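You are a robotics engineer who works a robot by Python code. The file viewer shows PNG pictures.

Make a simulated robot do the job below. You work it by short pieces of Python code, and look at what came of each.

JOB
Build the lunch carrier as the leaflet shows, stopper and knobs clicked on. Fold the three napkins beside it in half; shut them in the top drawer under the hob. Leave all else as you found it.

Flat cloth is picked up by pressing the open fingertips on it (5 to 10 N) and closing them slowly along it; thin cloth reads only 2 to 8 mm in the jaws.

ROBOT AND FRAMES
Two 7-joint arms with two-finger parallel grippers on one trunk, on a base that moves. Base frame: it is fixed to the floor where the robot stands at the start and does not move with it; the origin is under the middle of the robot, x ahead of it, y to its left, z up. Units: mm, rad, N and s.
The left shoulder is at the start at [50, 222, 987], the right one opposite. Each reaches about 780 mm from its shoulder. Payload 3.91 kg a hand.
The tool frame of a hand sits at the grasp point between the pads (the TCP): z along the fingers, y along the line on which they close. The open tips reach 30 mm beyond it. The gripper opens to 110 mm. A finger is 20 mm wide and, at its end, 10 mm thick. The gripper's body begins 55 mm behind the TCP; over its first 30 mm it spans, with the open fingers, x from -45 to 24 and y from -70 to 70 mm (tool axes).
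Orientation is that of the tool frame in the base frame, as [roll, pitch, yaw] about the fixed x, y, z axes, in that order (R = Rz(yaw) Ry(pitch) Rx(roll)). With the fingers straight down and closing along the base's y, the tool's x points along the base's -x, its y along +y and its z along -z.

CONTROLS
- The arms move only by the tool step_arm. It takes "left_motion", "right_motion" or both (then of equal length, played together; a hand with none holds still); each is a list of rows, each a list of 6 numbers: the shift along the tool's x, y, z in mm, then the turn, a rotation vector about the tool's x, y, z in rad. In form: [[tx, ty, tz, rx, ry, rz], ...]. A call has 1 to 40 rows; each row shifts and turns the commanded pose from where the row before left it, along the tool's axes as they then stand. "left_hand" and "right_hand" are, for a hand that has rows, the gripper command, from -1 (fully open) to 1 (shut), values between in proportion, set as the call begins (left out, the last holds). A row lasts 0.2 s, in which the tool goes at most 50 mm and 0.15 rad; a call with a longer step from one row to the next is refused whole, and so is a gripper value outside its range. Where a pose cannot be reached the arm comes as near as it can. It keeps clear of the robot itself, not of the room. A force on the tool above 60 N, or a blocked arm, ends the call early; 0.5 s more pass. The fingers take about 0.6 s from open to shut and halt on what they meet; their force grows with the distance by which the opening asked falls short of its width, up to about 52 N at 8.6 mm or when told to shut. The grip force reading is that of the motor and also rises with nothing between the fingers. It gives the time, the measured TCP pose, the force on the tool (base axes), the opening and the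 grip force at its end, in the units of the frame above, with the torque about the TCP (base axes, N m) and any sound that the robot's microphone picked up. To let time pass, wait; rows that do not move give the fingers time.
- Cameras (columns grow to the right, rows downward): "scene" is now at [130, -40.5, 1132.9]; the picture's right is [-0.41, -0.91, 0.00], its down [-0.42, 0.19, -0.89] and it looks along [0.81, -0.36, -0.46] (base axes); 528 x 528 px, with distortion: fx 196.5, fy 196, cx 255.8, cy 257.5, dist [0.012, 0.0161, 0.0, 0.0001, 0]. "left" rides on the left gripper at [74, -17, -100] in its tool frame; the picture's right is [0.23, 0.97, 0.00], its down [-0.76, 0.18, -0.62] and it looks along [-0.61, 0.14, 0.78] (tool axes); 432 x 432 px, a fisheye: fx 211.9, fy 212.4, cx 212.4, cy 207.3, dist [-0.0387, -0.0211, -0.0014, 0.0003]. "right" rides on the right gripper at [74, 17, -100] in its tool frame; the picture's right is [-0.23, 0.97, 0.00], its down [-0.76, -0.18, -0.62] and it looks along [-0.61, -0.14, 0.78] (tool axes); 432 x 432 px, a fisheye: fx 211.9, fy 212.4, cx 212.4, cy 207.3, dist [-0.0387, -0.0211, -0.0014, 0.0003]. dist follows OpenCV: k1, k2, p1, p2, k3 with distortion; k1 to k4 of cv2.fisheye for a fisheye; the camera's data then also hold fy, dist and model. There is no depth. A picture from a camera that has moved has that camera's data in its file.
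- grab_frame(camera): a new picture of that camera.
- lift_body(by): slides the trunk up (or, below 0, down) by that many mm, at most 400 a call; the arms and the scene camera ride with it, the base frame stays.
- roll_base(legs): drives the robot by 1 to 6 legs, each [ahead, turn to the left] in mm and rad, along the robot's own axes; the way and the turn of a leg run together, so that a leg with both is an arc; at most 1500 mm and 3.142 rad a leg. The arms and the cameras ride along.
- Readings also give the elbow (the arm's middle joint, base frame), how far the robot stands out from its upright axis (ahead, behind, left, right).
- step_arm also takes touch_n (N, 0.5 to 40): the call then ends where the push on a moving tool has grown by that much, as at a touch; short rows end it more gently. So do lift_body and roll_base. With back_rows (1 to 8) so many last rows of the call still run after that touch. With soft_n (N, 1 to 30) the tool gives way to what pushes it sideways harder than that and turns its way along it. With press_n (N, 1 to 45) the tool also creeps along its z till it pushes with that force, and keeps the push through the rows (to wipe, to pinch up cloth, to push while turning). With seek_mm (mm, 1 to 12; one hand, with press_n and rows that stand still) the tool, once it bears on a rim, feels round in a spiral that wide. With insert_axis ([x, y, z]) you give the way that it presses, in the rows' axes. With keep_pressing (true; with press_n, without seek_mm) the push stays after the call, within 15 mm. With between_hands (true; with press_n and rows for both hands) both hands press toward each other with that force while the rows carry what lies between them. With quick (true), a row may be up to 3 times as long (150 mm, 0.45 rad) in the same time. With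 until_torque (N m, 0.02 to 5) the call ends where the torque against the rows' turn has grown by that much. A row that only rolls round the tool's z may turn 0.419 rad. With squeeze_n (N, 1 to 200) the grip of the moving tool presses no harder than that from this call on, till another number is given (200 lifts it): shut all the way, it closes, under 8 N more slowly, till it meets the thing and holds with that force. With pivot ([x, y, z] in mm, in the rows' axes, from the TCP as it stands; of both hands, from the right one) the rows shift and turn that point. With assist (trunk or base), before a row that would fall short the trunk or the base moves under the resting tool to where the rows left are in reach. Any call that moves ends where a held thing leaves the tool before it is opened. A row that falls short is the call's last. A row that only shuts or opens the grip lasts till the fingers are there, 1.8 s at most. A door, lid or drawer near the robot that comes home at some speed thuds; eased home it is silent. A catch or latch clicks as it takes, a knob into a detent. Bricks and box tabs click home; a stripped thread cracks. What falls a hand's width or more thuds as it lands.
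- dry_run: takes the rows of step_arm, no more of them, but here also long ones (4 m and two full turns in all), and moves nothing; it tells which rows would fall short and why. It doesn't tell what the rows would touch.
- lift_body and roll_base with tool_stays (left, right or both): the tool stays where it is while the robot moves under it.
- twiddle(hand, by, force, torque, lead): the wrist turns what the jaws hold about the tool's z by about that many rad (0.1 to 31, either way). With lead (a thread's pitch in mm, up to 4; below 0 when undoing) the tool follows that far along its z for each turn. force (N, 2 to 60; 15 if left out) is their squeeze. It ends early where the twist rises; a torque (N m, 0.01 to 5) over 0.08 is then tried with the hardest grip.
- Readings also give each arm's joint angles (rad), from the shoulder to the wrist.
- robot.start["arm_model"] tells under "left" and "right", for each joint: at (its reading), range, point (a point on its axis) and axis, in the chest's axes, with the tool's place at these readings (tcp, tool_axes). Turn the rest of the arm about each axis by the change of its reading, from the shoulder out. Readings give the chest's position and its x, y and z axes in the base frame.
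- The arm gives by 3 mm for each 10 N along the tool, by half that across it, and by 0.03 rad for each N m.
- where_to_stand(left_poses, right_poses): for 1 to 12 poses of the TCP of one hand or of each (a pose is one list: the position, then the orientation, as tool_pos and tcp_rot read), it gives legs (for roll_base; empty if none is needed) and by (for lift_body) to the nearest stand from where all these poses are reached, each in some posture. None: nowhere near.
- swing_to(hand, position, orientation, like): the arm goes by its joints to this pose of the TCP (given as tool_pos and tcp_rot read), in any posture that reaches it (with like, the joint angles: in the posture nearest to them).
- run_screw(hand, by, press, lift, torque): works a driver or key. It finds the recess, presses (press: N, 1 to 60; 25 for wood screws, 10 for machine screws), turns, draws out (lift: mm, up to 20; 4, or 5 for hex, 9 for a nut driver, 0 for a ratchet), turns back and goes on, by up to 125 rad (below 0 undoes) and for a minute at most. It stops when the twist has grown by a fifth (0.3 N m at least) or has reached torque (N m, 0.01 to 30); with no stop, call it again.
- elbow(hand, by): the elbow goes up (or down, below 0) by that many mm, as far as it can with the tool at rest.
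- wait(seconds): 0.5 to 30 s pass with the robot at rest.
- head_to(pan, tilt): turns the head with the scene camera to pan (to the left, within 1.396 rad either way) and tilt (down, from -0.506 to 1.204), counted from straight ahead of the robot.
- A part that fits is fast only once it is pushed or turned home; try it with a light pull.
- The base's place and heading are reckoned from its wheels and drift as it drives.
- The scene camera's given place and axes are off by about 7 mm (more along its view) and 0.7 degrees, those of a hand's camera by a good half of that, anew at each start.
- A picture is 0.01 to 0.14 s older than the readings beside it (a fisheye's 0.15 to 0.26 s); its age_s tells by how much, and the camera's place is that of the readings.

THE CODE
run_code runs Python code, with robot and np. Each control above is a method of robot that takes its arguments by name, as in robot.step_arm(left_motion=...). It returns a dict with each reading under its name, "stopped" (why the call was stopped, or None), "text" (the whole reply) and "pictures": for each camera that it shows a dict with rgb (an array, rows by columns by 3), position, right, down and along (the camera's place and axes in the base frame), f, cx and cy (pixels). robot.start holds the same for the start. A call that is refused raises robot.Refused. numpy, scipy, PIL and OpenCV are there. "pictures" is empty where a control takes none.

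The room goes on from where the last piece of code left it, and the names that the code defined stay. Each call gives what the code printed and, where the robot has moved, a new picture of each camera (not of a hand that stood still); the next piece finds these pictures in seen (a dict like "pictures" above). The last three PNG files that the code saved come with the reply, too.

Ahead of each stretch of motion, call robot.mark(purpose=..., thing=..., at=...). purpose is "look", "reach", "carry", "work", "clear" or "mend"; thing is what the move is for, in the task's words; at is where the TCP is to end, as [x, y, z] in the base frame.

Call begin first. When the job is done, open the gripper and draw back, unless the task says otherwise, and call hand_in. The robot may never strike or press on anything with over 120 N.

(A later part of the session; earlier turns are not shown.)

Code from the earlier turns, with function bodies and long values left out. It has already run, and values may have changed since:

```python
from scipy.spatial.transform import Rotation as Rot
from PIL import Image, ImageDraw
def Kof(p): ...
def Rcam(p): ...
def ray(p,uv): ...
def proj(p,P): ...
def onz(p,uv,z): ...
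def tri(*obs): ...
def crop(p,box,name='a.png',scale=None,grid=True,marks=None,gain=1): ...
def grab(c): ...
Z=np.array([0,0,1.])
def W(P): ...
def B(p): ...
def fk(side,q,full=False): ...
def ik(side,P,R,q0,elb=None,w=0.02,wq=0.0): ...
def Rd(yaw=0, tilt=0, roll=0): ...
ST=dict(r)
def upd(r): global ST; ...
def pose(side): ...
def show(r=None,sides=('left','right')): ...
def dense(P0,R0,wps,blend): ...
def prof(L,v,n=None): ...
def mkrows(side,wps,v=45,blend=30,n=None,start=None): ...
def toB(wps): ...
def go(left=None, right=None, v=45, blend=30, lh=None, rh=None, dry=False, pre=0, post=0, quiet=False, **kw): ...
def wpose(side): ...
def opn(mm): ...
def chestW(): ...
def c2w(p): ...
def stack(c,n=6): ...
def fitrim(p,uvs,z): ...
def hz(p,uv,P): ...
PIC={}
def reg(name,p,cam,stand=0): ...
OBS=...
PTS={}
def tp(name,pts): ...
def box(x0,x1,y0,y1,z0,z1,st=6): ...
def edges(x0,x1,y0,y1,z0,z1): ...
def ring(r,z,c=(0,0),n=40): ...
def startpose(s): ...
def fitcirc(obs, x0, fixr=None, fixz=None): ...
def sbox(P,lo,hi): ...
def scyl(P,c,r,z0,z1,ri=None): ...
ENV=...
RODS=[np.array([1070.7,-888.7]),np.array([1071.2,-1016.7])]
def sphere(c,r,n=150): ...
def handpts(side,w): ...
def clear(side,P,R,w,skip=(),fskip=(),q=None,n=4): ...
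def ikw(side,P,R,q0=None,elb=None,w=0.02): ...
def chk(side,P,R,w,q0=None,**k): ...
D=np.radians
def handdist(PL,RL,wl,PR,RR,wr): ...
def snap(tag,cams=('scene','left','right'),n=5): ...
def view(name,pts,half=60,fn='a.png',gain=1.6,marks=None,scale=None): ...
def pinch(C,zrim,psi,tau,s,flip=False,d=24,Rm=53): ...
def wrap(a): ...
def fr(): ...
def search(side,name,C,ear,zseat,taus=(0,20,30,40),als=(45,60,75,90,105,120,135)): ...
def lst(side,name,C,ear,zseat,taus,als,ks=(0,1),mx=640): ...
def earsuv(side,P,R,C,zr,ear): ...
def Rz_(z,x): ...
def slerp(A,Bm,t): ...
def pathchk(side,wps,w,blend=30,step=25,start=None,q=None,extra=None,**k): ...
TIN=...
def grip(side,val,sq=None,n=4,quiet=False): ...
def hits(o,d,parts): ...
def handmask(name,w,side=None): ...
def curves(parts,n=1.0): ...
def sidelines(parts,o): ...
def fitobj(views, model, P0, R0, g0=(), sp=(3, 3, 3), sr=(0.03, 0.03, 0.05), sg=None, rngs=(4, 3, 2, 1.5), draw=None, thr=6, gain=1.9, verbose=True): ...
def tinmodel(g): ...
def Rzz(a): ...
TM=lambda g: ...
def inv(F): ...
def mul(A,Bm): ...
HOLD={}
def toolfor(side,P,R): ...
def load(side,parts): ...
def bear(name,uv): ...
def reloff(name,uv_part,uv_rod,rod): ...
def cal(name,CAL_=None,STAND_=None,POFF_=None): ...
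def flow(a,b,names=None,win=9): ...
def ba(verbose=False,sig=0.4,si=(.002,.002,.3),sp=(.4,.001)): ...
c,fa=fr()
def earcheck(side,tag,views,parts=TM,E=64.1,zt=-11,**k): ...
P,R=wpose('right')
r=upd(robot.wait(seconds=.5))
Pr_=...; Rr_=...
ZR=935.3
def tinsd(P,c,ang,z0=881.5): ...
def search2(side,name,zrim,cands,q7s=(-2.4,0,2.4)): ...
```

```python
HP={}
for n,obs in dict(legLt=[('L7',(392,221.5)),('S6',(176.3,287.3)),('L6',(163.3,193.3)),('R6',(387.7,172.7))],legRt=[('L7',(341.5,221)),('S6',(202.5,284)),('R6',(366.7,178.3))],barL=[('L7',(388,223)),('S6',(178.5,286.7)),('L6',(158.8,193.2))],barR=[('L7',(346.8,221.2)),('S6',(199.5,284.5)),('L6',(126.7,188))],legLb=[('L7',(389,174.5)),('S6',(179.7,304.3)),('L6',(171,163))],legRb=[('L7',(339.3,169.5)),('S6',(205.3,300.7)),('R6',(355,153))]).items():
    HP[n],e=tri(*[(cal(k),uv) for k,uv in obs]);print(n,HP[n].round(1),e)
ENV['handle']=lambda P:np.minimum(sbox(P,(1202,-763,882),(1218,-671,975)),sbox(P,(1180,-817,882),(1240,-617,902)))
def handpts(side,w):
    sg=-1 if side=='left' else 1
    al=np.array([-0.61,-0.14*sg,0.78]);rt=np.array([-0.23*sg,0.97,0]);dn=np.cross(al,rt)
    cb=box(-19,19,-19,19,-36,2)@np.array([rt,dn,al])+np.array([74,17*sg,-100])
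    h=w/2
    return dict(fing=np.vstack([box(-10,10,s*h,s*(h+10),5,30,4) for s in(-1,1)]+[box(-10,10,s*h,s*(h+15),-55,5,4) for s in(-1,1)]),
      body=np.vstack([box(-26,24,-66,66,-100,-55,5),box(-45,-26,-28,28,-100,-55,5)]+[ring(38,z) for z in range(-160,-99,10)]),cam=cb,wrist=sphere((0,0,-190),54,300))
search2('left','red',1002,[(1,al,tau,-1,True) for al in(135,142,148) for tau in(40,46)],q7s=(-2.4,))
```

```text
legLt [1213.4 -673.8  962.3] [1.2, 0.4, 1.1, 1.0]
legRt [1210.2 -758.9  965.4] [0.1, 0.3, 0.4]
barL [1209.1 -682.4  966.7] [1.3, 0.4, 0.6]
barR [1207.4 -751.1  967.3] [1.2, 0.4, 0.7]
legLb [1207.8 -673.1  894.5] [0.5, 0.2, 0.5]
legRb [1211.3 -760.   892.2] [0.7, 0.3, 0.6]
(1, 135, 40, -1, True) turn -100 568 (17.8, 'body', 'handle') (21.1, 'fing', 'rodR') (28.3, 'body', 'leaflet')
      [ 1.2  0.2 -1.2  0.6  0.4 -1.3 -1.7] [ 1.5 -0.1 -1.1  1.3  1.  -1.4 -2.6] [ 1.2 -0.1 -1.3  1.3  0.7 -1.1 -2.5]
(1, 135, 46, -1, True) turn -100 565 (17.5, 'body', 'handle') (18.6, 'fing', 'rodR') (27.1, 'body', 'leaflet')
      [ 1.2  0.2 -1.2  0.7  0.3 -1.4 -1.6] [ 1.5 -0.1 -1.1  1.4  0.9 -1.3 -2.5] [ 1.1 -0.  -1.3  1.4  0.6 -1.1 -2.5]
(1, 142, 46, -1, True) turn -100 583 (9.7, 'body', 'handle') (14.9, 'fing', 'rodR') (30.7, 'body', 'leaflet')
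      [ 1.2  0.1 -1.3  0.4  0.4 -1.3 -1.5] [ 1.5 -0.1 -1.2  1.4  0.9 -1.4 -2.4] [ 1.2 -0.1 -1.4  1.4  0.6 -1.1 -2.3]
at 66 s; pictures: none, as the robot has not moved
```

```python
for nm,vs in(('green',[('R14',7,None),('R16',7,None),('S14',None,None)]),('orange',[('R14',7,None),('R16',7,None),('S14',None,None)])):
    P_,R_,_=fitobj(vs,TM,np.r_[TIN[nm][0],935.],Rzz(TIN[nm][1]),sp=(4,4,1.5),sr=(1e-4,1e-4,.1),rngs=(4,3,2,1.5),thr=3)
    TIN[nm]=(P_[:2],np.arctan2(R_[1,0],R_[0,0]));print(nm,P_,np.degrees(TIN[nm][1]))
search2('right','green',1052,[(0,al,tau,s,True) for al,s in((42,1),(138,-1)) for tau in(35,40)])
search2('right','orange',1102,[(0,al,tau,s,True) for al,s in((42,1),(50,1)) for tau in(30,40)])
```

```text
n [212, 228, 196] med 0.21 dP [-3.7   3.15  2.73] drot deg [0.   0.   1.97] g []
green [ 1055.697 -1144.847   937.726] 84.56637389803585
n [232, 214, 197] med 0.21 dP [-3.19  4.11  0.57] drot deg [ 0.    0.   -3.09] g []
orange [ 1042.31  -1334.887   935.567] 0.2081734807179385
(0, 42, 35, 1, True) turn 5 431 (23.6, 'fing', 'table') (20.9, 'fing', 'rodL') (35.0, 'fing', 'leaflet')
(0, 42, 40, 1, True) turn 5 428 (22.9, 'fing', 'table') (19.2, 'fing', 'rodL') (36.2, 'fing', 'leaflet')
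      [ 1.9  0.9 -2.5  1.6 -0.9  0.2 -0.5] [ 2.4  0.7 -2.3  1.9 -1.1  0.6  0.1] [ 2.1  0.6 -2.4  1.9 -1.7  0.4  0.6]
(0, 138, 35, -1, True) turn 5 421 (23.6, 'fing', 'table') (20.9, 'fing', 'rodR') (32.2, 'body', 'leaflet')
      [ 0.8  0.8 -1.   1.7  0.5 -1.6 -1.7] [ 1.7  0.5 -1.4  1.7  1.1 -2.  -1.4] [ 1.5  0.6 -1.5  1.8  0.9 -1.8 -1.3]
(0, 138, 40, -1, True) turn 5 416 (22.9, 'fing', 'table') (19.2, 'fing', 'rodR') (30.7, 'body', 'leaflet')
      [ 0.8  0.8 -1.   1.7  0.4 -1.6 -1.6] [ 1.7  0.5 -1.4  1.8  1.1 -2.  -1.4] [ 1.5  0.6 -1.6  1.9  0.9 -1.8 -1.2]
(0, 42, 30, 1, True) turn 89 519 (24.3, 'fing', 'table') (12.8, 'cam', 'shelf') (34.0, 'fing', 'leaflet')
      [ 1.   0.8 -1.   1.1  0.7 -1.3 -2.1] [ 1.4  0.6 -0.9  1.7  1.4 -1.7 -2.9] [ 1.2  0.6 -1.   1.8  1.2 -1.5 -2.9]
(0, 42, 40, 1, True) turn 89 501 (22.9, 'fing', 'table') (19.2, 'fing', 'rodL') (36.2, 'fing', 'leaflet')
      [ 0.9  0.8 -1.   1.2  0.5 -1.2 -1.9] [ 1.3  0.7 -0.9  1.9  1.3 -1.5 -2.9] [ 1.1  0.7 -0.9  1.9  1.2 -1.3 -2.9]
(0, 50, 30, 1, True) turn 89 507 (24.3, 'fing', 'table') (19.0, 'cam', 'shelf') (37.4, 'fing', 'leaflet')
(0, 50, 40, 1, True) turn 89 488 (22.9, 'fing', 'table') (23.3, 'body', 'rodR') (39.3, 'fing', 'leaflet')
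at 66 s; pictures: none, as the robot has not moved
```

```python
def tinpinch(name,k,al,tau,s,flip=True,d=27): return pinch(TIN[name][0],ZR,TIN[name][1]+k*np.pi+D(al),D(tau),s,flip,d=d,Rm=53.3)
PG,RG=tinpinch('green',0,138,40,-1)
PD,RD=tinpinch('red',1,135,40,-1)
Pr,Rr=wpose('right');Pl,Rl=wpose('left')
PW=PG+[-15,-95,110]
Rt=[(Pr+Z*48,Rr),(Pr+[-45,-25,75],Rr),(Pr+[-45,-130,95],Rr),(PW,RG)]
pathchk('right',Rt,20,blend=15,step=12,fskip=('blue',))
print(np.degrees(Rot.from_matrix(Rl.T@RD).as_rotvec()))
PH=PD+[-20,0,75]
L=[(np.array([985,-700,1075.]),slerp(Rl,RD,.55)),(PH+[-50,-10,15],RD),(PH,RD)]
pathchk('left',L,22,step=12)
P2,R2=pinch(c,1002,fa+D(135),D(40),-1,True,Rm=53.3)
print([handdist(P2+Z*h,R2,8,PW,RG,22) for h in(0,100,190)])
go(left=L,right=Rt,dry=True)
```

```text
right len 348 ikerr 0 qend [ 1.69  1.17 -1.84  1.77  0.88 -1.33 -1.61] limit margin [1.27 0.92 0.69 0.4  1.99 0.31 1.39] elb [  665. -1314.  1233.] 
    [((16.7, 0.14), ('fing', 'rodR')), ((20.4, 0.0), ('body', 'blue')), ((28.0, 0.0), ('fing', 'plate')), ((29.3, 0.0), ('body', 'rodL')), ((30.5, 0.03), ('cam', 'rodR'))]
[  93.25   -54.362 -113.831]
left len 959 ikerr 110.1 qend [ 1.94 -0.38  2.55  1.44 -1.77 -0.12  2.98] limit margin [1.   0.02 0.02 0.22 1.08 0.29 0.02] elb [ 824. -709. 1308.] 
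    [((-2.0, 0.93), ('wrist', 'shelf')), ((1.7, 0.96), ('fore', 'shelf')), ((7.1, 0.25), ('elbow', 'table')), ((8.0, 0.75), ('cam', 'shelf')), ((16.2, 0.96), ('fore', 'leaflet'))]
[np.float64(128.3), np.float64(86.8), np.float64(96.7)]
dry 23 left hand would fall short: row 13, 14, 15, 16, 17, 18, 19, 20, 21, 22, 23 (row 13: the arm would meet the robot's body; short by 19.0 mm and 0.14 rad; another posture of the arm reaches the last pose; with assist the robot looks for a place from which the rows are in reach)
at 66 s; pictures: scene
```

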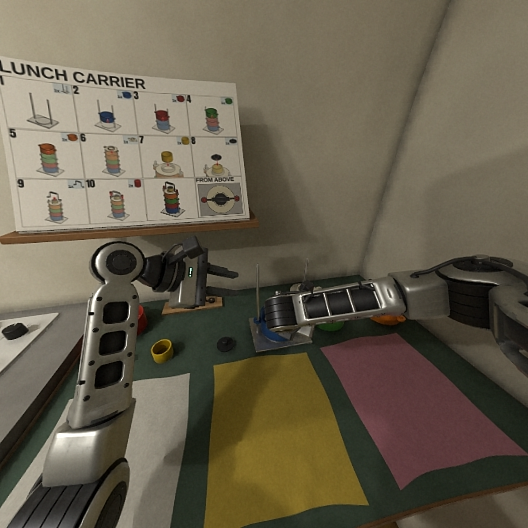

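```python
def fkw(side,q):
    c_,Rc=chestW();P,R=fk(side,q);return c_+Rc@P,Rc@R
def jpath(side,P,R,q0,n=5,qa=None,bulge=(0,0,0)):
    qb,ep,er,e=ikw(side,P,R,np.array(q0,float));assert ep<1.5 and er<.01,(ep,er)
    qa=np.array(ST[side+'_joint angles']) if qa is None else qa
    w=[]
    for t in np.arange(1,n)/n:
        p_,r_=fkw(side,qa+(qb-qa)*t);w.append((p_+np.sin(np.pi*t)*np.array(bulge),r_))
    return w+[(np.array(P,float),R)]
PH=PD+[-8,0,50]
L=jpath('left',PH+[-120,-25,12],RD,[1.1,.3,-1.1,1.3,.5,-1.5,-1.7],bulge=(-30,0,0))+[(PH,RD)]
for p_,r_ in L: print(p_.round(),r_[:,2].round(2),r_[:,0].round(2))
pathchk('left',L,22,step=15)
go(left=L,right=Rt,dry=True)
```

```text
[ 979. -823. 1088.] [ 0.32 -0.62 -0.72] [-0.92 -0.39 -0.07]
[ 983. -793. 1052.] [ 0.36 -0.37 -0.86] [-0.86  0.22 -0.46]
[1000. -741. 1021.] [ 0.4  -0.07 -0.91] [-0.51  0.81 -0.28]
[1026. -670. 1001.] [ 0.41  0.23 -0.88] [-0.03  0.97  0.25]
[1052. -585.  993.] [ 0.38  0.52 -0.77] [0.45 0.62 0.64]
[1172. -560.  981.] [ 0.38  0.52 -0.77] [0.45 0.62 0.64]
left len 1413 ikerr 0 qend [ 1.34  0.34 -1.43  0.85  0.66 -1.44 -1.57] limit margin [1.63 0.29 1.13 0.61 2.04 0.2  1.2 ] elb [ 844. -529. 1159.] 
    [((16.4, 1.0), ('fing', 'red')), ((25.4, 0.01), ('body', 'leaflet')), ((26.0, 0.01), ('body', 'shelf')), ((28.7, 0.96), ('wrist', 'shelf')), ((33.2, 0.81), ('wrist', 'leaflet'))]
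dry 33 every row is in reach
at 66 s; pictures: scene
```

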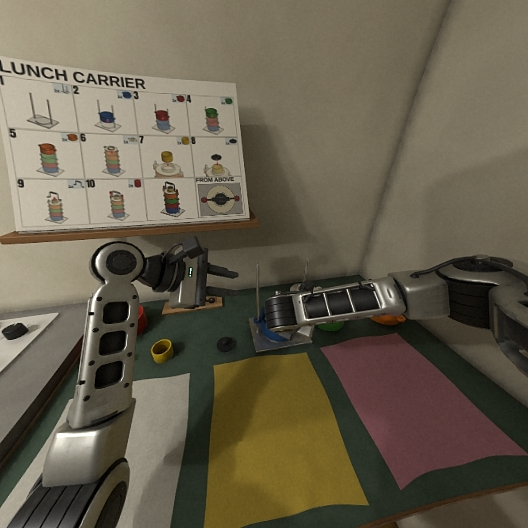

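```python
robot.mark(purpose='clear',thing='blue tin',at=[float(x) for x in B(PW)])
r=go(right=Rt,rh=opn(22),pre=3,blend=15,v=36)
robot.mark(purpose='reach',thing='red tin',at=[float(x) for x in B(PD)])
L[-1]=(PH+[-60,-10,5],RD)
r=go(left=L,lh=opn(22),v=45,post=1)
print(clear('left',*wpose('left'),22,q=np.array(ST['left_joint angles'])))
pathchk('left',[(PH,RD)],22,step=15)
```

```text
t 69.3 stopped: None | base [131.5, -948.7, -0.453] chest [132.4, -950.3, 1222.3] out [550.0, 290.0, 290.0, 550.0]
  right W [  999.1 -1270.9  1041.1] z [ 0.433 -0.475 -0.766] y [-0.738 -0.675  0.001] F [ 2.   0.3 -0.9] T [ 0.04  0.42 -0.19] w 21.5 g 0.0 elb [  665. -1314.  1231.] q [1.672, 1.169, -1.813, 1.773, 0.871, -1.335, -1.613]
  >> right joints allow a turn about the tool's z of: [4.712, -1.396]
t 76.1 stopped: None | base [131.5, -948.7, -0.453] chest [132.4, -950.3, 1222.3] out [640.0, 290.0, 420.0, 550.0]
  left W [1111.4 -570.1  986.2] z [ 0.374  0.518 -0.769] y [ 0.811 -0.585  0.   ] F [-0.7  2.8  0.4] T [-0.4   0.04 -0.2 ] w 21.8 g 0.1 elb [ 825. -477. 1152.] q [1.293, 0.524, -1.415, 1.288, 0.654, -1.637, -1.407]
  >> left joints allow a turn about the tool's z of: [1.745, -5.411]
[(21.2, 'fing', 'red'), (29.2, 'wrist', 'shelf'), (38.8, 'fore', 'shelf'), (51.0, 'wrist', 'leaflet')]
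left len 63 ikerr 0 qend [ 1.33  0.34 -1.42  0.85  0.65 -1.44 -1.58] limit margin [1.63 0.74 1.15 0.81 2.21 0.37 1.42] elb [ 844. -529. 1158.] 
    [((16.4, 0.98), ('fing', 'red')), ((29.2, 0.0), ('wrist', 'shelf')), ((36.8, 0.98), ('fore', 'shelf')), ((42.8, 0.98), ('body', 'handle')), ((51.0, 0.0), ('wrist', 'leaflet'))]
at 76 s; pictures: scene, right, left
```

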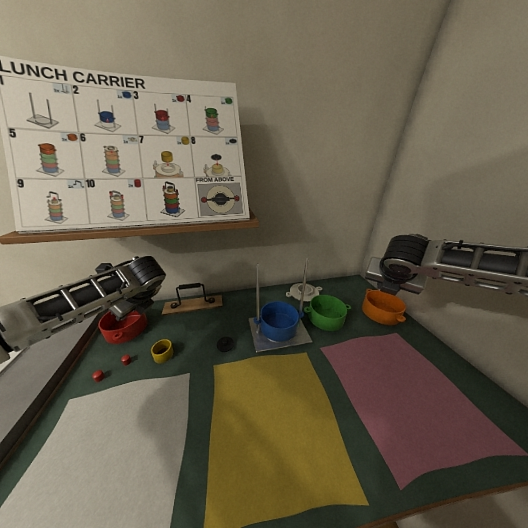

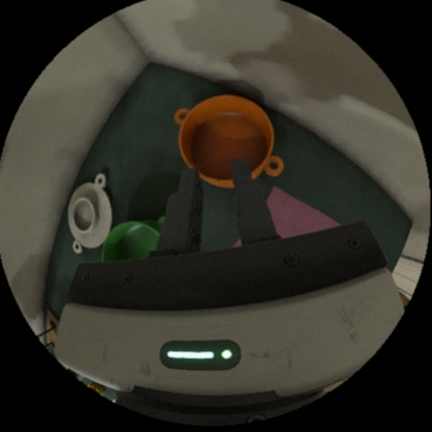

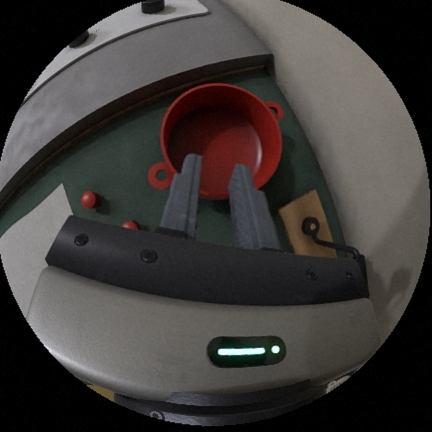

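```python
snap('18')
def fittin(nm,vs,z=ZR,**k):
    P_,R_,_=fitobj(vs,TM,np.r_[TIN[nm][0],z],Rzz(TIN[nm][1]),**{**dict(sp=(4,4,1.),sr=(1e-4,1e-4,.1),rngs=(6,4,3,2,1.5),thr=3),**k})
    TIN[nm]=(P_[:2],np.arctan2(R_[1,0],R_[0,0]),*TIN[nm][2:]);print(nm,P_,np.degrees(TIN[nm][1]));return P_,R_
fittin('red',[('L18',22,None)],draw='a.png')
fittin('orange',[('R18',22,None)],draw='b.png')
fittin('blue',[('S18',None,None)],z=952,sp=(4,4,3),draw='c.png')
```

```text
n [151] med 0.29 dP [9.53 0.97 1.66] drot deg [-0.   -0.   -1.07] g []
red [1150.807 -525.093  936.964] 7.961020522829716
n [187] med 0.23 dP [ 0.1  -0.86  2.1 ] drot deg [ 0.   -0.   -0.09] g []
orange [ 1042.414 -1335.752   937.403] 0.12012816816273818
n [216] med 0.23 dP [ 3.43 -0.44 -4.37] drot deg [ 0.    0.   -0.65] g []
blue [1042.18  -979.944  947.631] 88.85883129416703
at 76 s; pictures: b.png, t.png, c.png
```

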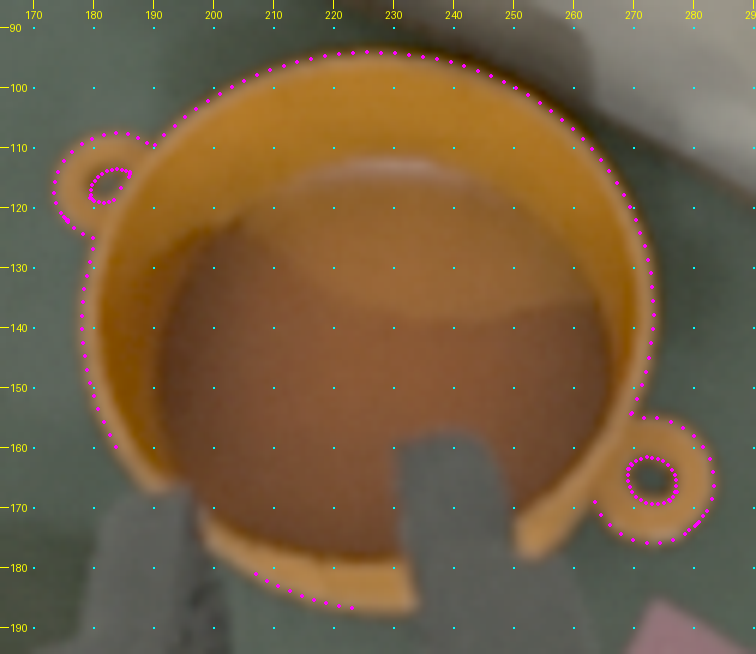

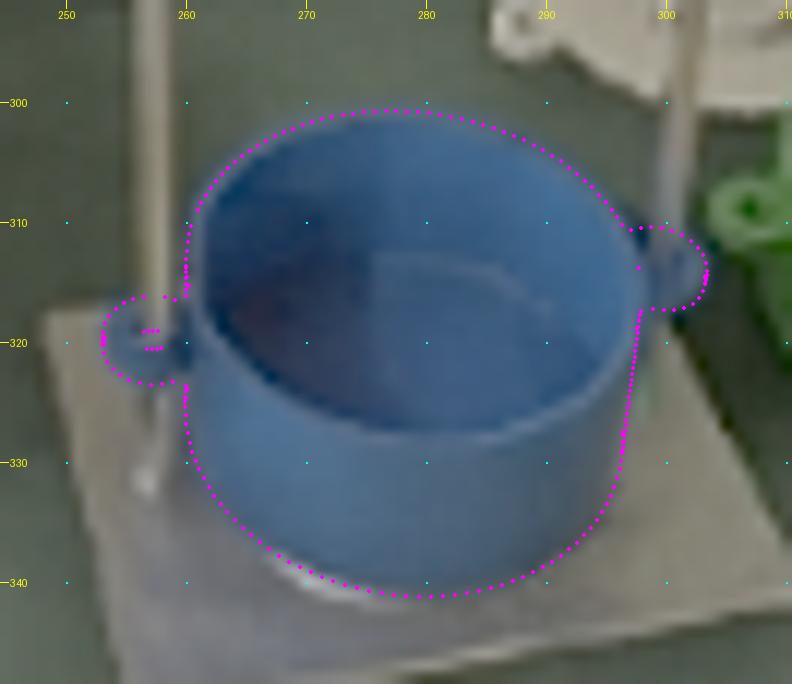

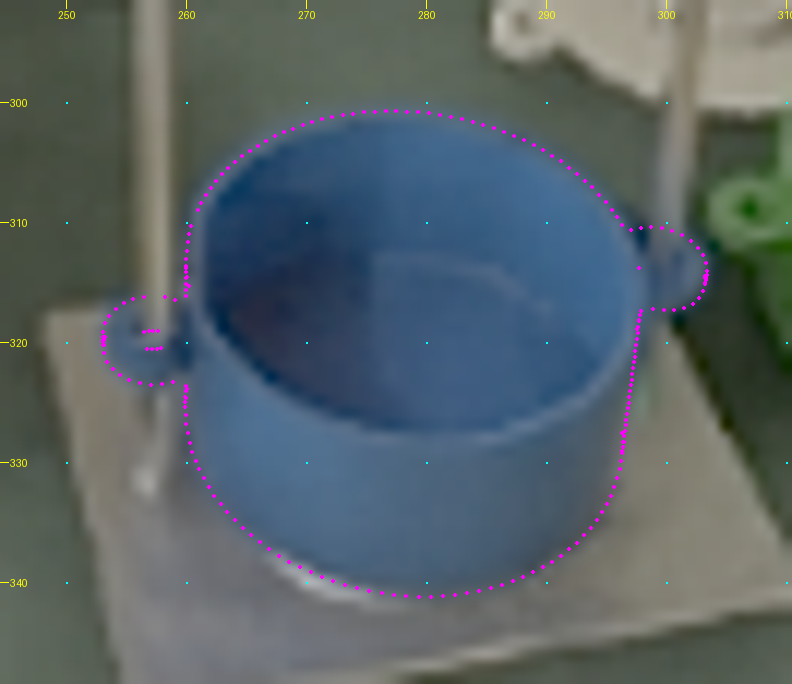

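```python
import io
_crop=crop
def crop(p,box,name='a.png',**k):
    if name=='/tmp/t.png':
        class F(io.BytesIO): pass
        _crop(p,box,'/tmp/t.bmp',**k);return
    _crop(p,box,name,**k)
_open=Image.open
class _Im:
    def __getattr__(s,n): return getattr(__import__('PIL.Image').Image,n)
    def open(s,f): return _open('/tmp/t.bmp' if f=='/tmp/t.png' else f)
Image=_Im()
r=upd(robot.wait(seconds=.5));show(r,['left'])
snap('19',('left','scene'))
fittin('red',[('L19',22,None)],draw='a.png')
crop(PIC['L19'],(40,40,380,280),'b.png',gain=1.8,scale=4,marks=proj(cal('L19'),np.array(list(PTS.values()))))
```

```text
t 76.6 stopped: None | base [131.5, -948.7, -0.453] chest [132.4, -950.3, 1222.3] out [640.0, 290.0, 420.0, 550.0]
  left W [1111.2 -569.8  986.5] z [ 0.376  0.518 -0.768] y [ 0.811 -0.585  0.003] F [-0.7  2.6  0.4] T [-0.39 -0.05 -0.2 ] w 21.8 g 0.1 elb [ 825. -477. 1152.] q [1.293, 0.525, -1.414, 1.292, 0.653, -1.637, -1.405]
n [162] med 0.39 dP [-4.31 -1.37 -0.99] drot deg [-0.  -0.   1.2] g []
red [1146.5   -526.461  934.311] 9.159832936389378
at 77 s; pictures: scene, a.png, b.png
```

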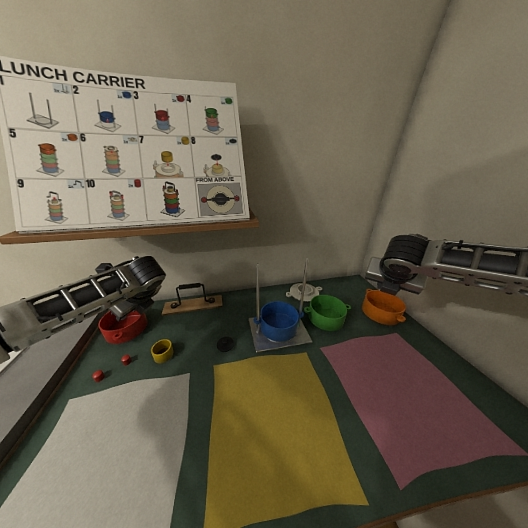

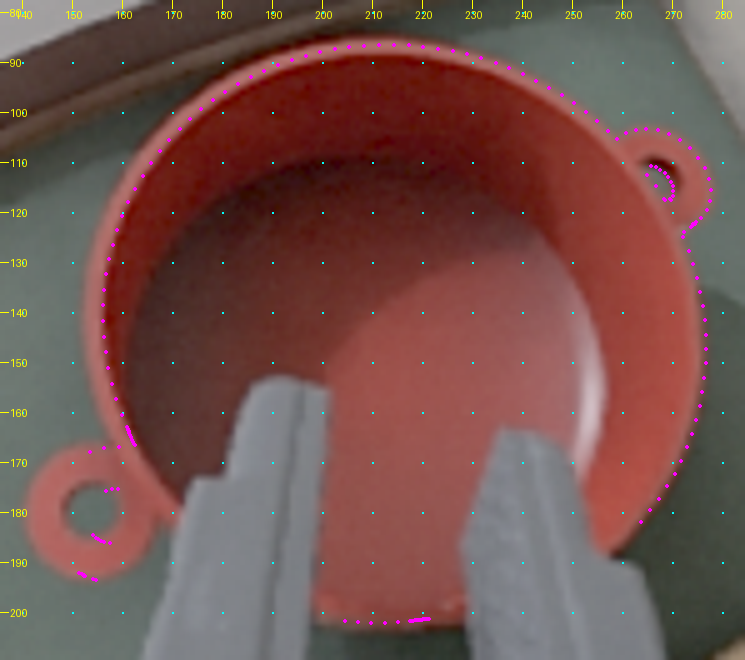

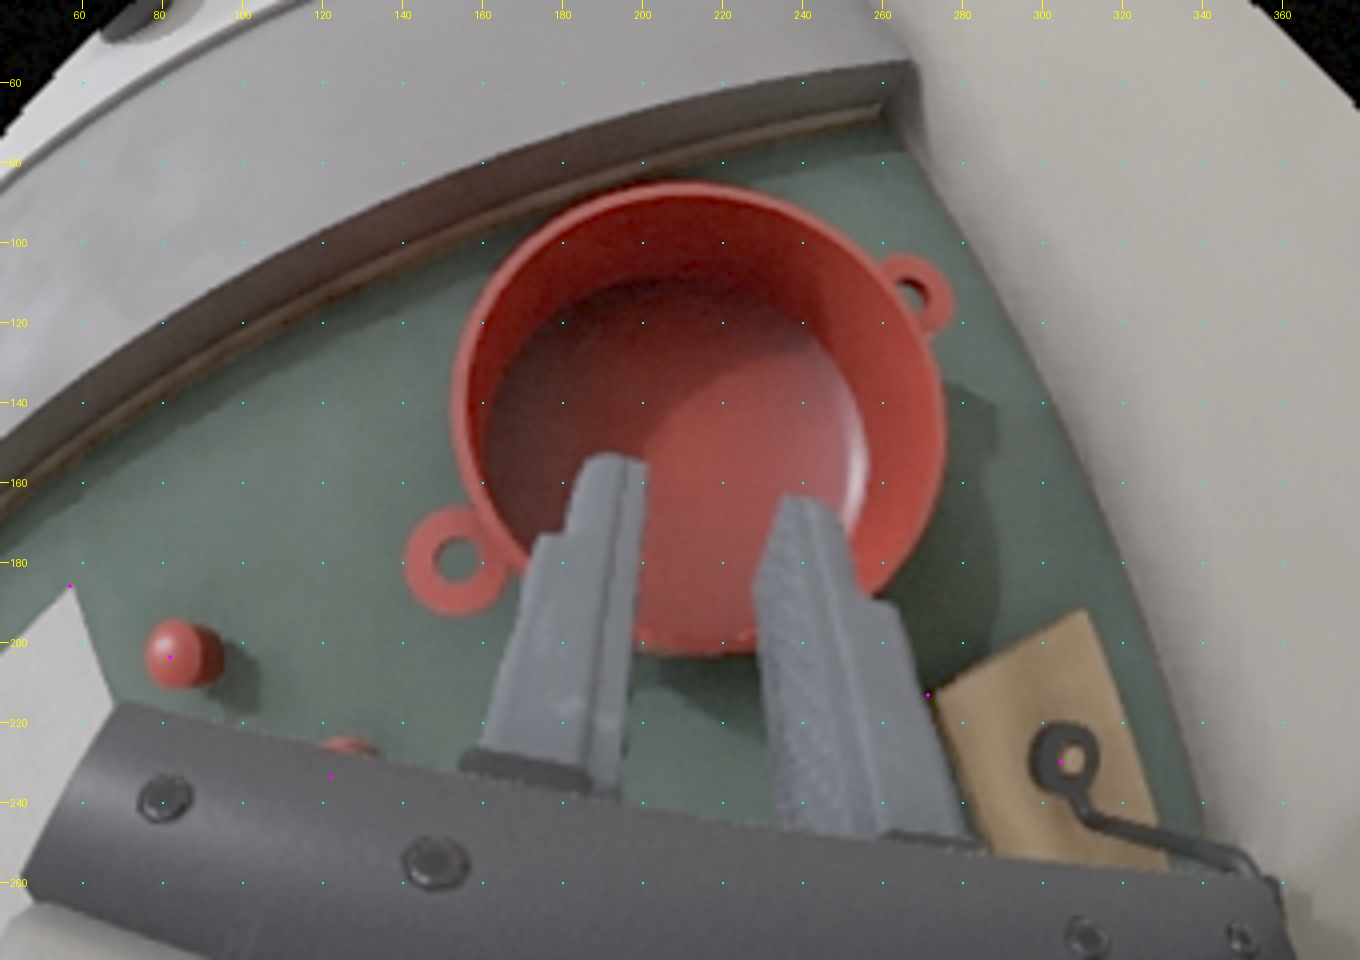

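```python
def snap(tag,cams=('scene','left','right'),n=4,rest=True):
    if rest: upd(robot.wait(seconds=.5))
    for c in cams: reg(c[0].upper()+tag,stack(c,n),c)
def hue_obj(rgb,col):
    x=rgb.astype(float)+6;s=x.sum(2);r_,g_,b_=[x[...,k]/s for k in range(3)]
    v={'red':(r_-g_-.06)/.12,'blue':(b_-r_-.04)/.10,'green':(g_-(r_+b_)/2-.085)/.07,'orange':(r_-b_-.14)/.12,'yellow':((r_+g_)/2-b_-.12)/.12}[col]
    return np.repeat(np.clip(v,0,1)[...,None],3,2)*np.array([200,0,0.])
_fit=fitobj
def fitobj(views,model,P0,R0,g0=(),col=None,**k):
    if col is None: return _fit(views,model,P0,R0,g0,**k)
    keep={v[0]:PIC[v[0]]['rgb'] for v in views}
    try:
        for n in keep: PIC[n]['rgb']=hue_obj(keep[n],col)
        P1,R1,g1=_fit(views,model,P0,R0,g0,**{**k,'draw':None,'rngs':(8,6,4,3),'thr':20,'verbose':False})
    finally:
        for n in keep: PIC[n]['rgb']=keep[n]
    P2,R2,g2=_fit(views,model,P1,R1,g1,**{**k,'rngs':(1.25,1.0)})
    print('  total dP',(P2-P0).round(2),'drot',np.degrees(Rot.from_matrix(R0.T@R2).as_rotvec()).round(2))
    return P2,R2,g2
OBS['L19']=dict(wBL=(57.7,185.7),k2=(82.3,202.8),hL=(306.3,229.5),bFL=(273.3,212))
ba(['k2','hL','tL','tR','wBL'])
fittin('red',[('L19',22,None)],draw='a.png',col='red')
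```

```text
cost 81.3 rms 0.25 [('L10', 'gL', array([1.2, 0.3]))]
scene [-5.9 -1.6 -0.1 -4.5  3.2 10.4] +- [1.6 1.6 1.6 2.9 2.1 1.5]
left [ -2.    0.8   2.7 -12.5   4.8  -2.8] +- [0.7 0.7 0.9 2.2 2.1 1.4]
right [-1.1  1.1  1.6 -1.6 -5.4  0.2] +- [0.8 0.9 0.9 2.2 2.3 1.4]
hL [1210.6 -653.5  894.9]; k2 [ 996.2 -516.5  898.6]; tL [1039.3 -915.7 1127.5]; tR [ 1038.9 -1041.3  1127.4]; wBL [ 961.5 -475.7  881.5]
n [195] med 0.22 dP [ 0.29  0.1  -1.71] drot deg [-0.   -0.   -0.16] g []
  total dP [-3.15 -0.06  2.11] drot [-0.    0.   -1.48]
red [1143.355 -526.523  937.406] 7.681576307771254
at 77 s; pictures: a.png
```

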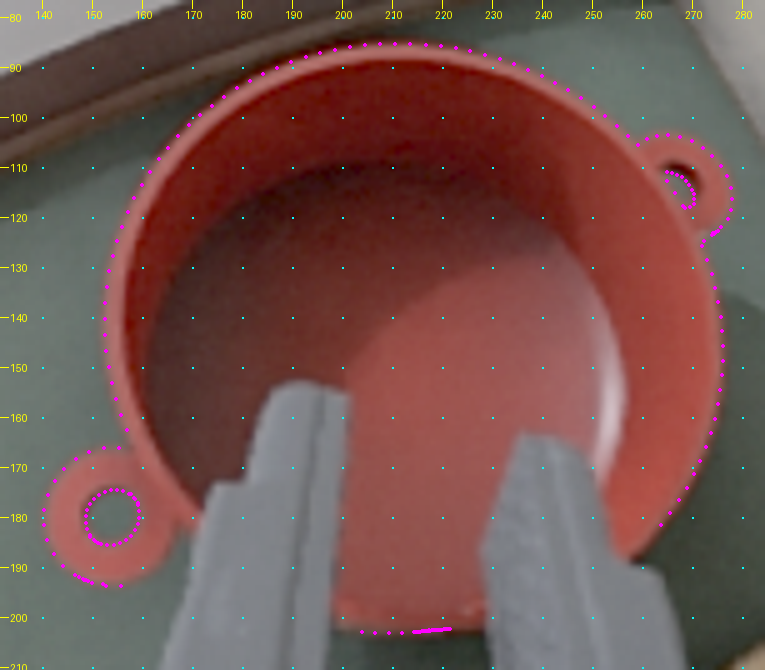

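```python
ZR=936.3
PD,RD=tinpinch('red',1,135,40,-1)
L=[(PD+Z*50,RD),(PD+Z*33,RD)]
pathchk('left',L+[(PD,RD)],22,blend=12,step=12,fskip=('red',));go(left=L+[(PD,RD)],dry=True)
r=go(left=L,v=25,blend=12,quiet=True)
r=go(left=[(PD,RD)],v=6,touch_n=8)
if r['stopped'] is None:
    snap('20',('left',))
    r=grip('left',1,35)
    snap('21',('left',),rest=False)
    ang=TIN['red'][1];C0=TIN['red'][0]
    for t,w in(('20',22),('21',7)):
        P_,R_,_=fitobj([('L'+t,w,None)],TM,np.r_[C0,ZR],Rzz(ang),col='red',sp=(3,3,1.5),sr=(.003,.003,.03),thr=3,draw='a.png' if w==22 else 'b.png')
```

```text
left len 122 ikerr 0 qend [ 1.27  0.25 -1.43  0.65  0.63 -1.29 -1.6 ] limit margin [1.63 0.65 1.13 0.62 2.21 0.37 1.39] elb [ 844. -555. 1138.] 
    [((17.5, 0.99), ('body', 'handle')), ((20.9, 0.99), ('fing', 'table')), ((22.9, 0.99), ('body', 'red')), ((29.1, 0.0), ('wrist', 'shelf')), ((35.0, 0.69), ('body', 'back'))]
dry 4 every row is in reach
t 79.9 stopped: None | base [131.5, -948.7, -0.453] chest [132.5, -950.3, 1222.3] out [700.0, 290.0, 340.0, 550.0]
  left W [1181.  -562.5  932.7] z [ 0.386  0.511 -0.768] y [ 0.795 -0.606 -0.004] F [2.7 0.1 0.8] T [0.03 0.44 0.19] w 21.8 g 0.0 elb [ 844. -558. 1137.] q [1.267, 0.243, -1.415, 0.641, 0.62, -1.295, -1.613]
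  >> left joints allow a turn about the tool's z of: [1.396, -4.887]
t 82.0 stopped: None | base [131.5, -948.7, -0.453] chest [132.4, -950.3, 1222.3] out [700.0, 290.0, 340.0, 550.0]
  left W [1181.  -562.5  932.8] z [ 0.387  0.51  -0.768] y [ 0.796 -0.605 -0.001] F [2.4 0.1 0.9] T [-0.11  0.4   0.18] w 5.8 g 31.7 elb [ 844. -556. 1137.] q [1.265, 0.246, -1.415, 0.644, 0.62, -1.293, -1.609]
  >> left joints allow a turn about the tool's z of: [1.396, -4.887]
n [115] med 0.11 dP [-0.24  0.11 -0.58] drot deg [-0.03 -0.02  0.04] g []
  total dP [0.51 0.13 0.95] drot [-0.01  0.09  0.81]
n [106] med 0.1 dP [-0.24 -0.51 -0.13] drot deg [-0.01  0.05  0.42] g []
  total dP [1.24 0.04 1.02] drot [0.01 0.11 0.45]
at 82 s; pictures: scene, left, a.png, b.png
```

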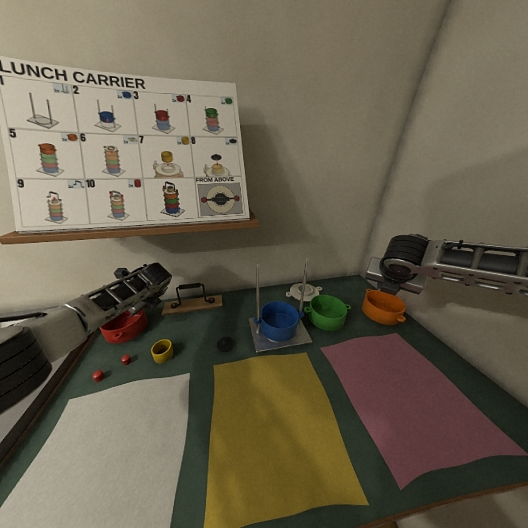

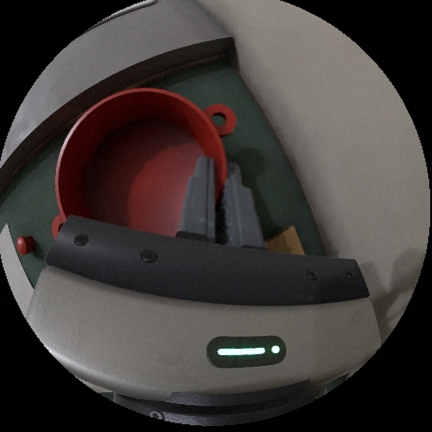

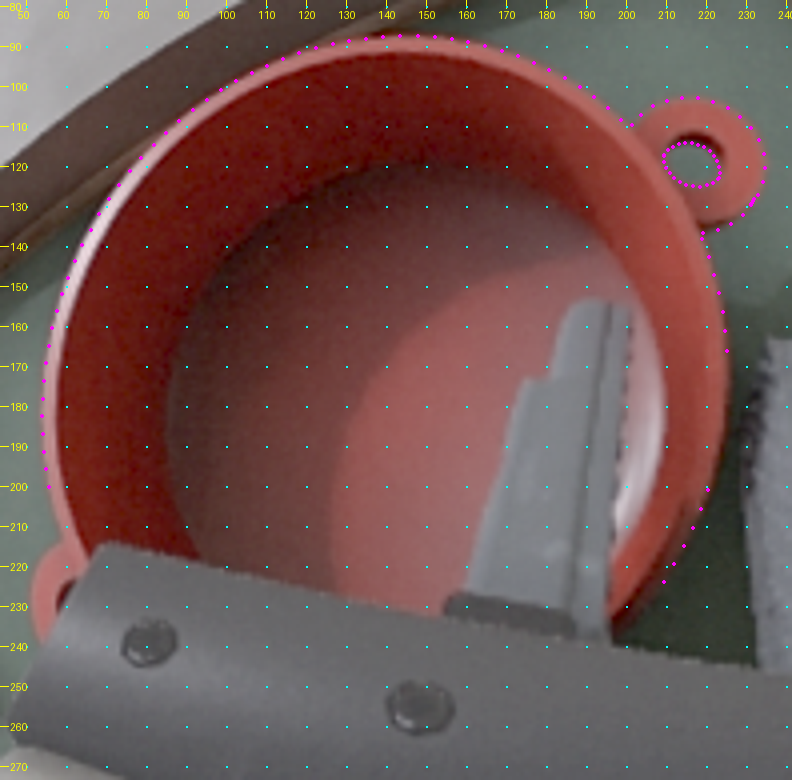

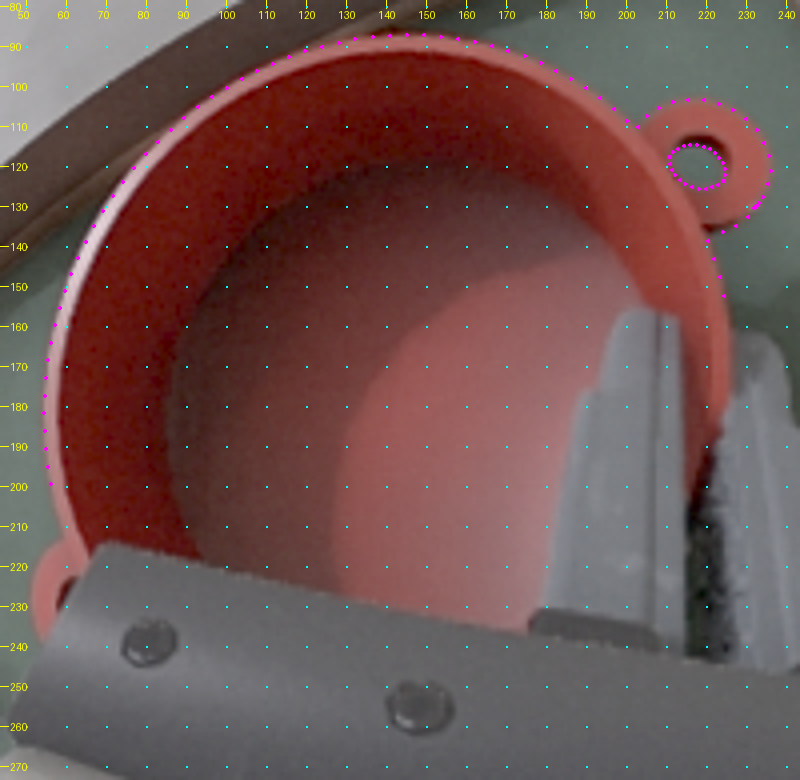

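```python
HOLD['left']=mul(inv(PIC['L21']['tool']),(P_,Rzz(ang+D(0.2))))
c,fa=fr();Pl,Rl=wpose('left')
Ph,Rh=toolfor('left',np.r_[c,1157],Rzz(fa+np.pi))
print(np.degrees(Rot.from_matrix(Rh@Rl.T).as_rotvec()))
L=[(Pl+[-5,0,42],Rl),(Pl+[-150,-30,60],slerp(Rl,Rh,.1)),(np.array([950,-730,1080.]),slerp(Rl,Rh,.55)),(Ph+[-95,45,38],Rh),(Ph+[0,0,42],Rh),(Ph,Rh)]
q=pathchk('left',L,7,blend=22,skip=('red','table'),extra=load('left',TM(0)),step=12)
go(left=L,dry=True,blend=22,v=40)
```

```text
[  0.      0.    -98.374]
left len 862 ikerr 0 qend [ 1.55 -0.07 -1.29  1.33  1.08 -1.28 -2.5 ] limit margin [1.34 0.32 1.15 0.3  1.73 0.26 0.48] elb [ 855. -651. 1223.] 
    [((5.2, 0.97), ('load', 'rodL')), ((5.2, 0.97), ('load', 'rodR')), ((16.7, 0.0), ('body', 'handle')), ((17.1, 0.92), ('load', 'shelf')), ((22.3, 1.0), ('fing', 'rodR'))]
dry 23 every row is in reach
at 82 s; pictures: scene
```

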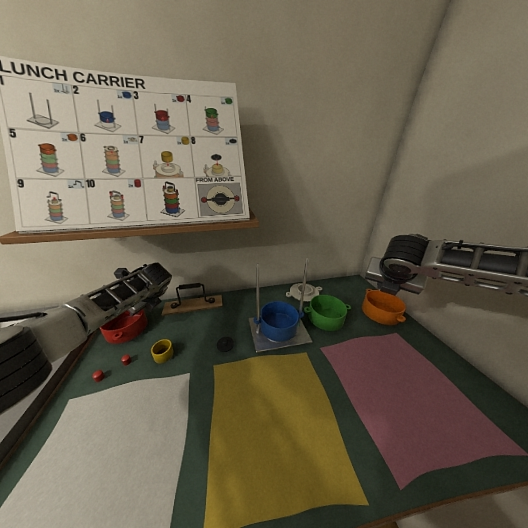

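```python
robot.mark(purpose='carry',thing='red tin onto the rods',at=[float(x) for x in B(Ph+Z*(1002-1157))])
L[-1]=(Ph+Z*30,Rh)
r=go(left=L,blend=22,v=40,quiet=True)
r=go(left=[(Ph-Z*7,Rh)],v=14)
snap('22',('left','scene'))
def earcheck(side,tag,views,parts=TM,E=64.1,zt=-11,**k):
    F=mul(PIC[side[0].upper()+tag]['tool'],HOLD[side])
    Pt,Rt_,g=fitobj(views,parts,*F,**{**dict(draw='a.png',sp=(1.5,1.5,1),sr=(.01,.01,.01),thr=3),**k})
    Ee=np.array([Pt+Rt_@[s*E,0,zt] for s in(1,-1)]);Ee=Ee[np.argsort(-Ee[:,1])]
    print('pos',Pt.round(1),'tilt',Rt_[:,2].round(3),'ears-rods',(Ee[:,:2]-RODS).round(1).tolist(),'z',Ee[:,2].round(1));return Pt,Rt_
Pt,Rt_=earcheck('left','22',[('L22',6,None)],col='red')
T=np.array([np.r_[RODS[0],1128],np.r_[RODS[1],1128]])
view('L22',T[1],28,'b.png',marks=T,gain=2,scale=14);view('S22',T,25,'c.png',marks=T,gain=1.7)
```

```text
t 88.1 stopped: None | base [131.5, -948.7, -0.453] chest [132.6, -950.3, 1222.9] out [550.0, 290.0, 290.0, 550.0]
  left W [  997.8 -1009.5  1145.7] z [ 0.447 -0.464 -0.765] y [-0.718 -0.696  0.003] F [ 0.5 -0.6 -1.1] T [-0.01  0.06  0.09] w 5.8 g 31.8 elb [ 855. -647. 1223.] q [1.555, -0.058, -1.318, 1.349, 1.082, -1.246, -2.485]
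  >> left joints allow a turn about the tool's z of: [0.524, -4.014]
n [105] med 0.17 dP [-0.07  0.2  -0.51] drot deg [ 0.   -0.39 -0.09] g []
  total dP [-0.21  0.71  0.17] drot [-0.42 -0.35  0.34]
pos [1038.6 -978.2 1150.5] tilt [0.006 0.011 1.   ] ears-rods [[-0.4, 1.3], [-0.0, 1.1]] z [1138.8 1140.2]
at 89 s; pictures: scene, left, a.png, b.png, c.png
```

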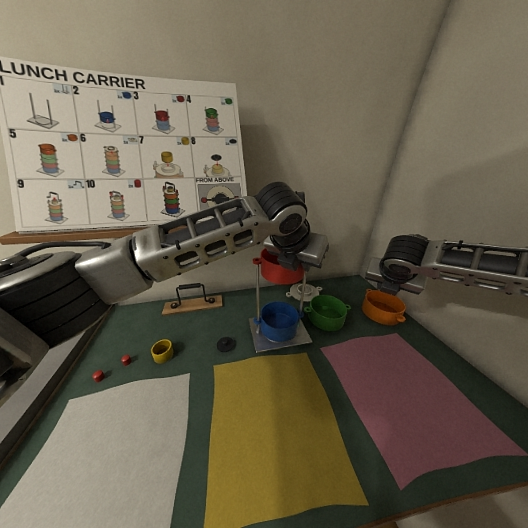

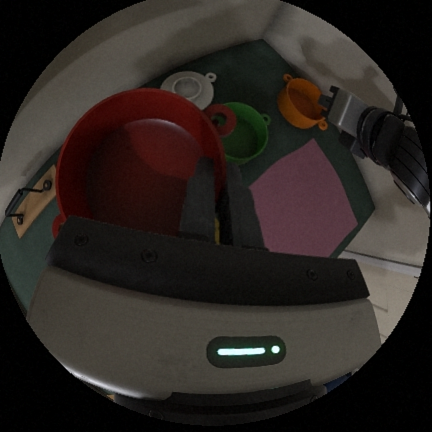

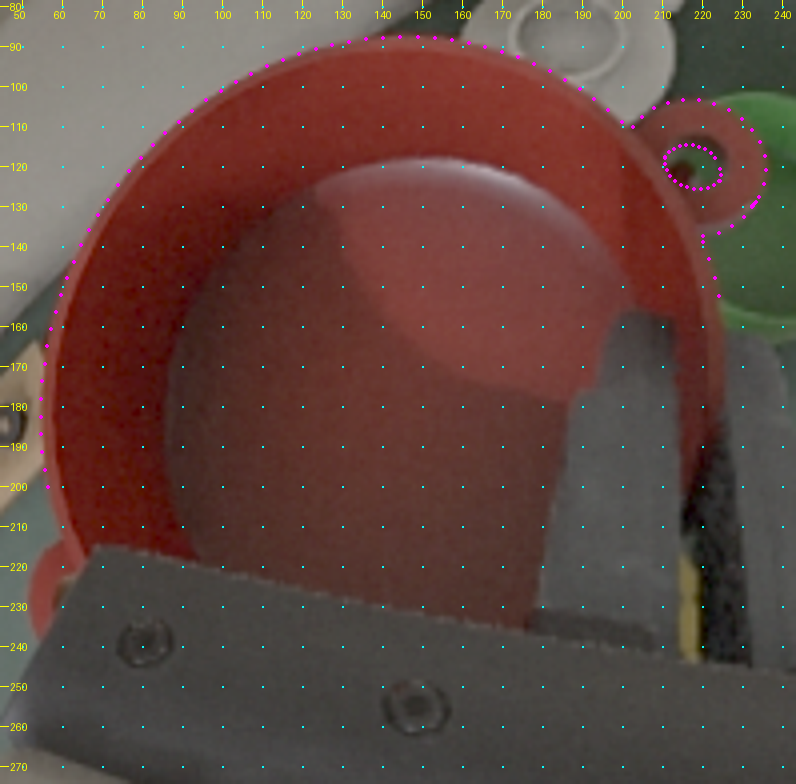

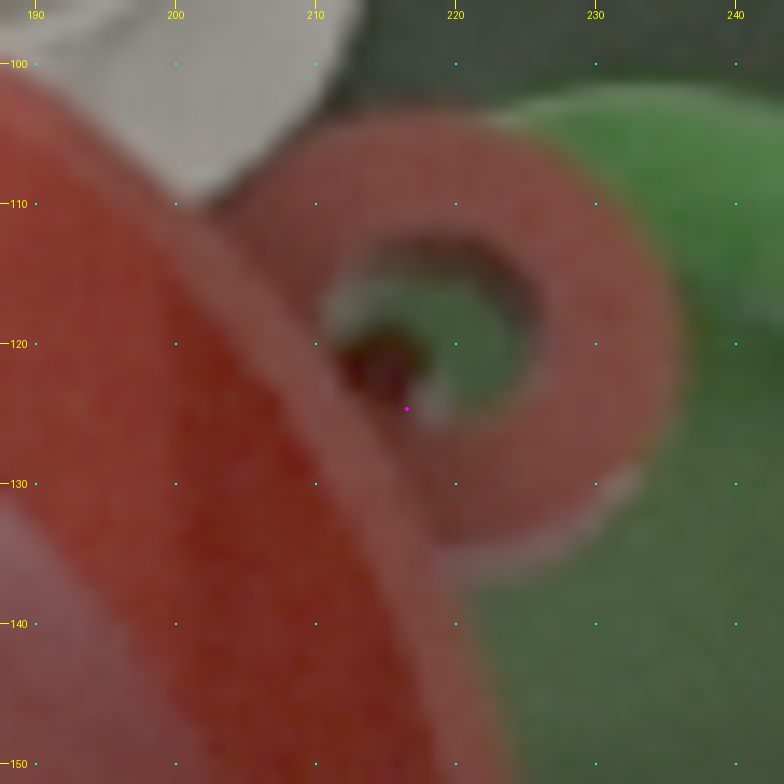

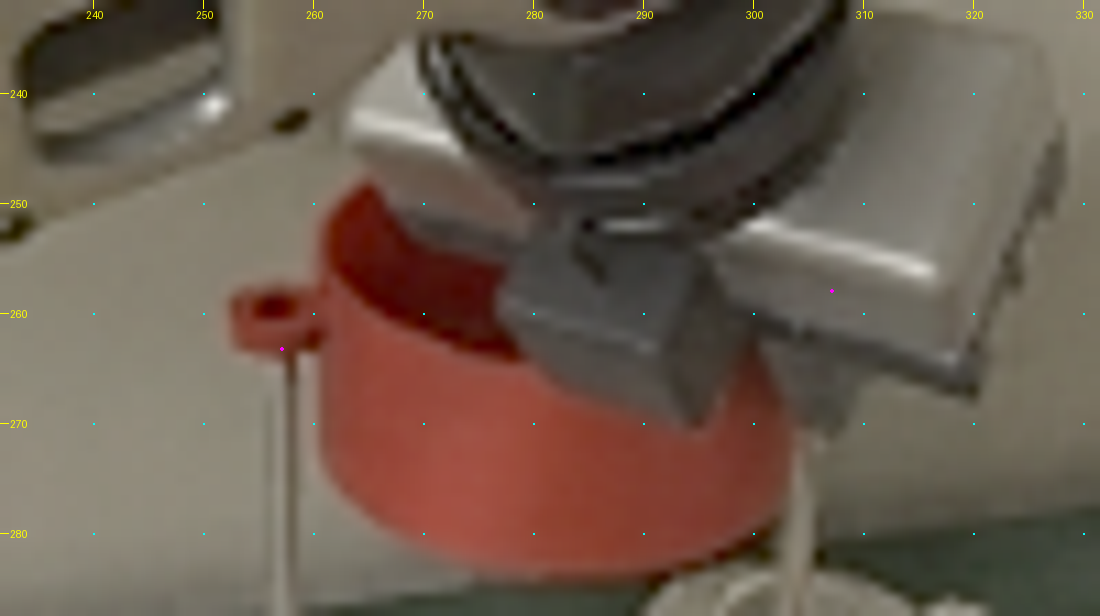

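```python
P,R=wpose('left')
r=go(left=[(P+[0.9,-1.0,-4],None),(P+[0.9,-1.0,-36],None)],v=5,blend=0,touch_n=7)
snap('23',('left','scene'),3)
view('L23',T[1],35,'b.png',gain=2,scale=8);view('S23',T,25,'c.png',gain=1.7)
```

```text
t 90.8 stopped: None | base [131.5, -948.7, -0.453] chest [132.5, -950.4, 1222.9] out [550.0, 290.0, 290.0, 550.0]
  left W [  998.9 -1011.   1109.1] z [ 0.448 -0.463 -0.765] y [-0.717 -0.697  0.001] F [ 1.9 -0.4 -2. ] T [ 0.01  0.18 -0.01] w 5.8 g 31.8 elb [ 855. -645. 1203.] q [1.491, -0.051, -1.365, 1.36, 1.026, -1.194, -2.466]
  >> left joints allow a turn about the tool's z of: [0.698, -3.665]
at 91 s; pictures: scene, left, b.png, c.png
```

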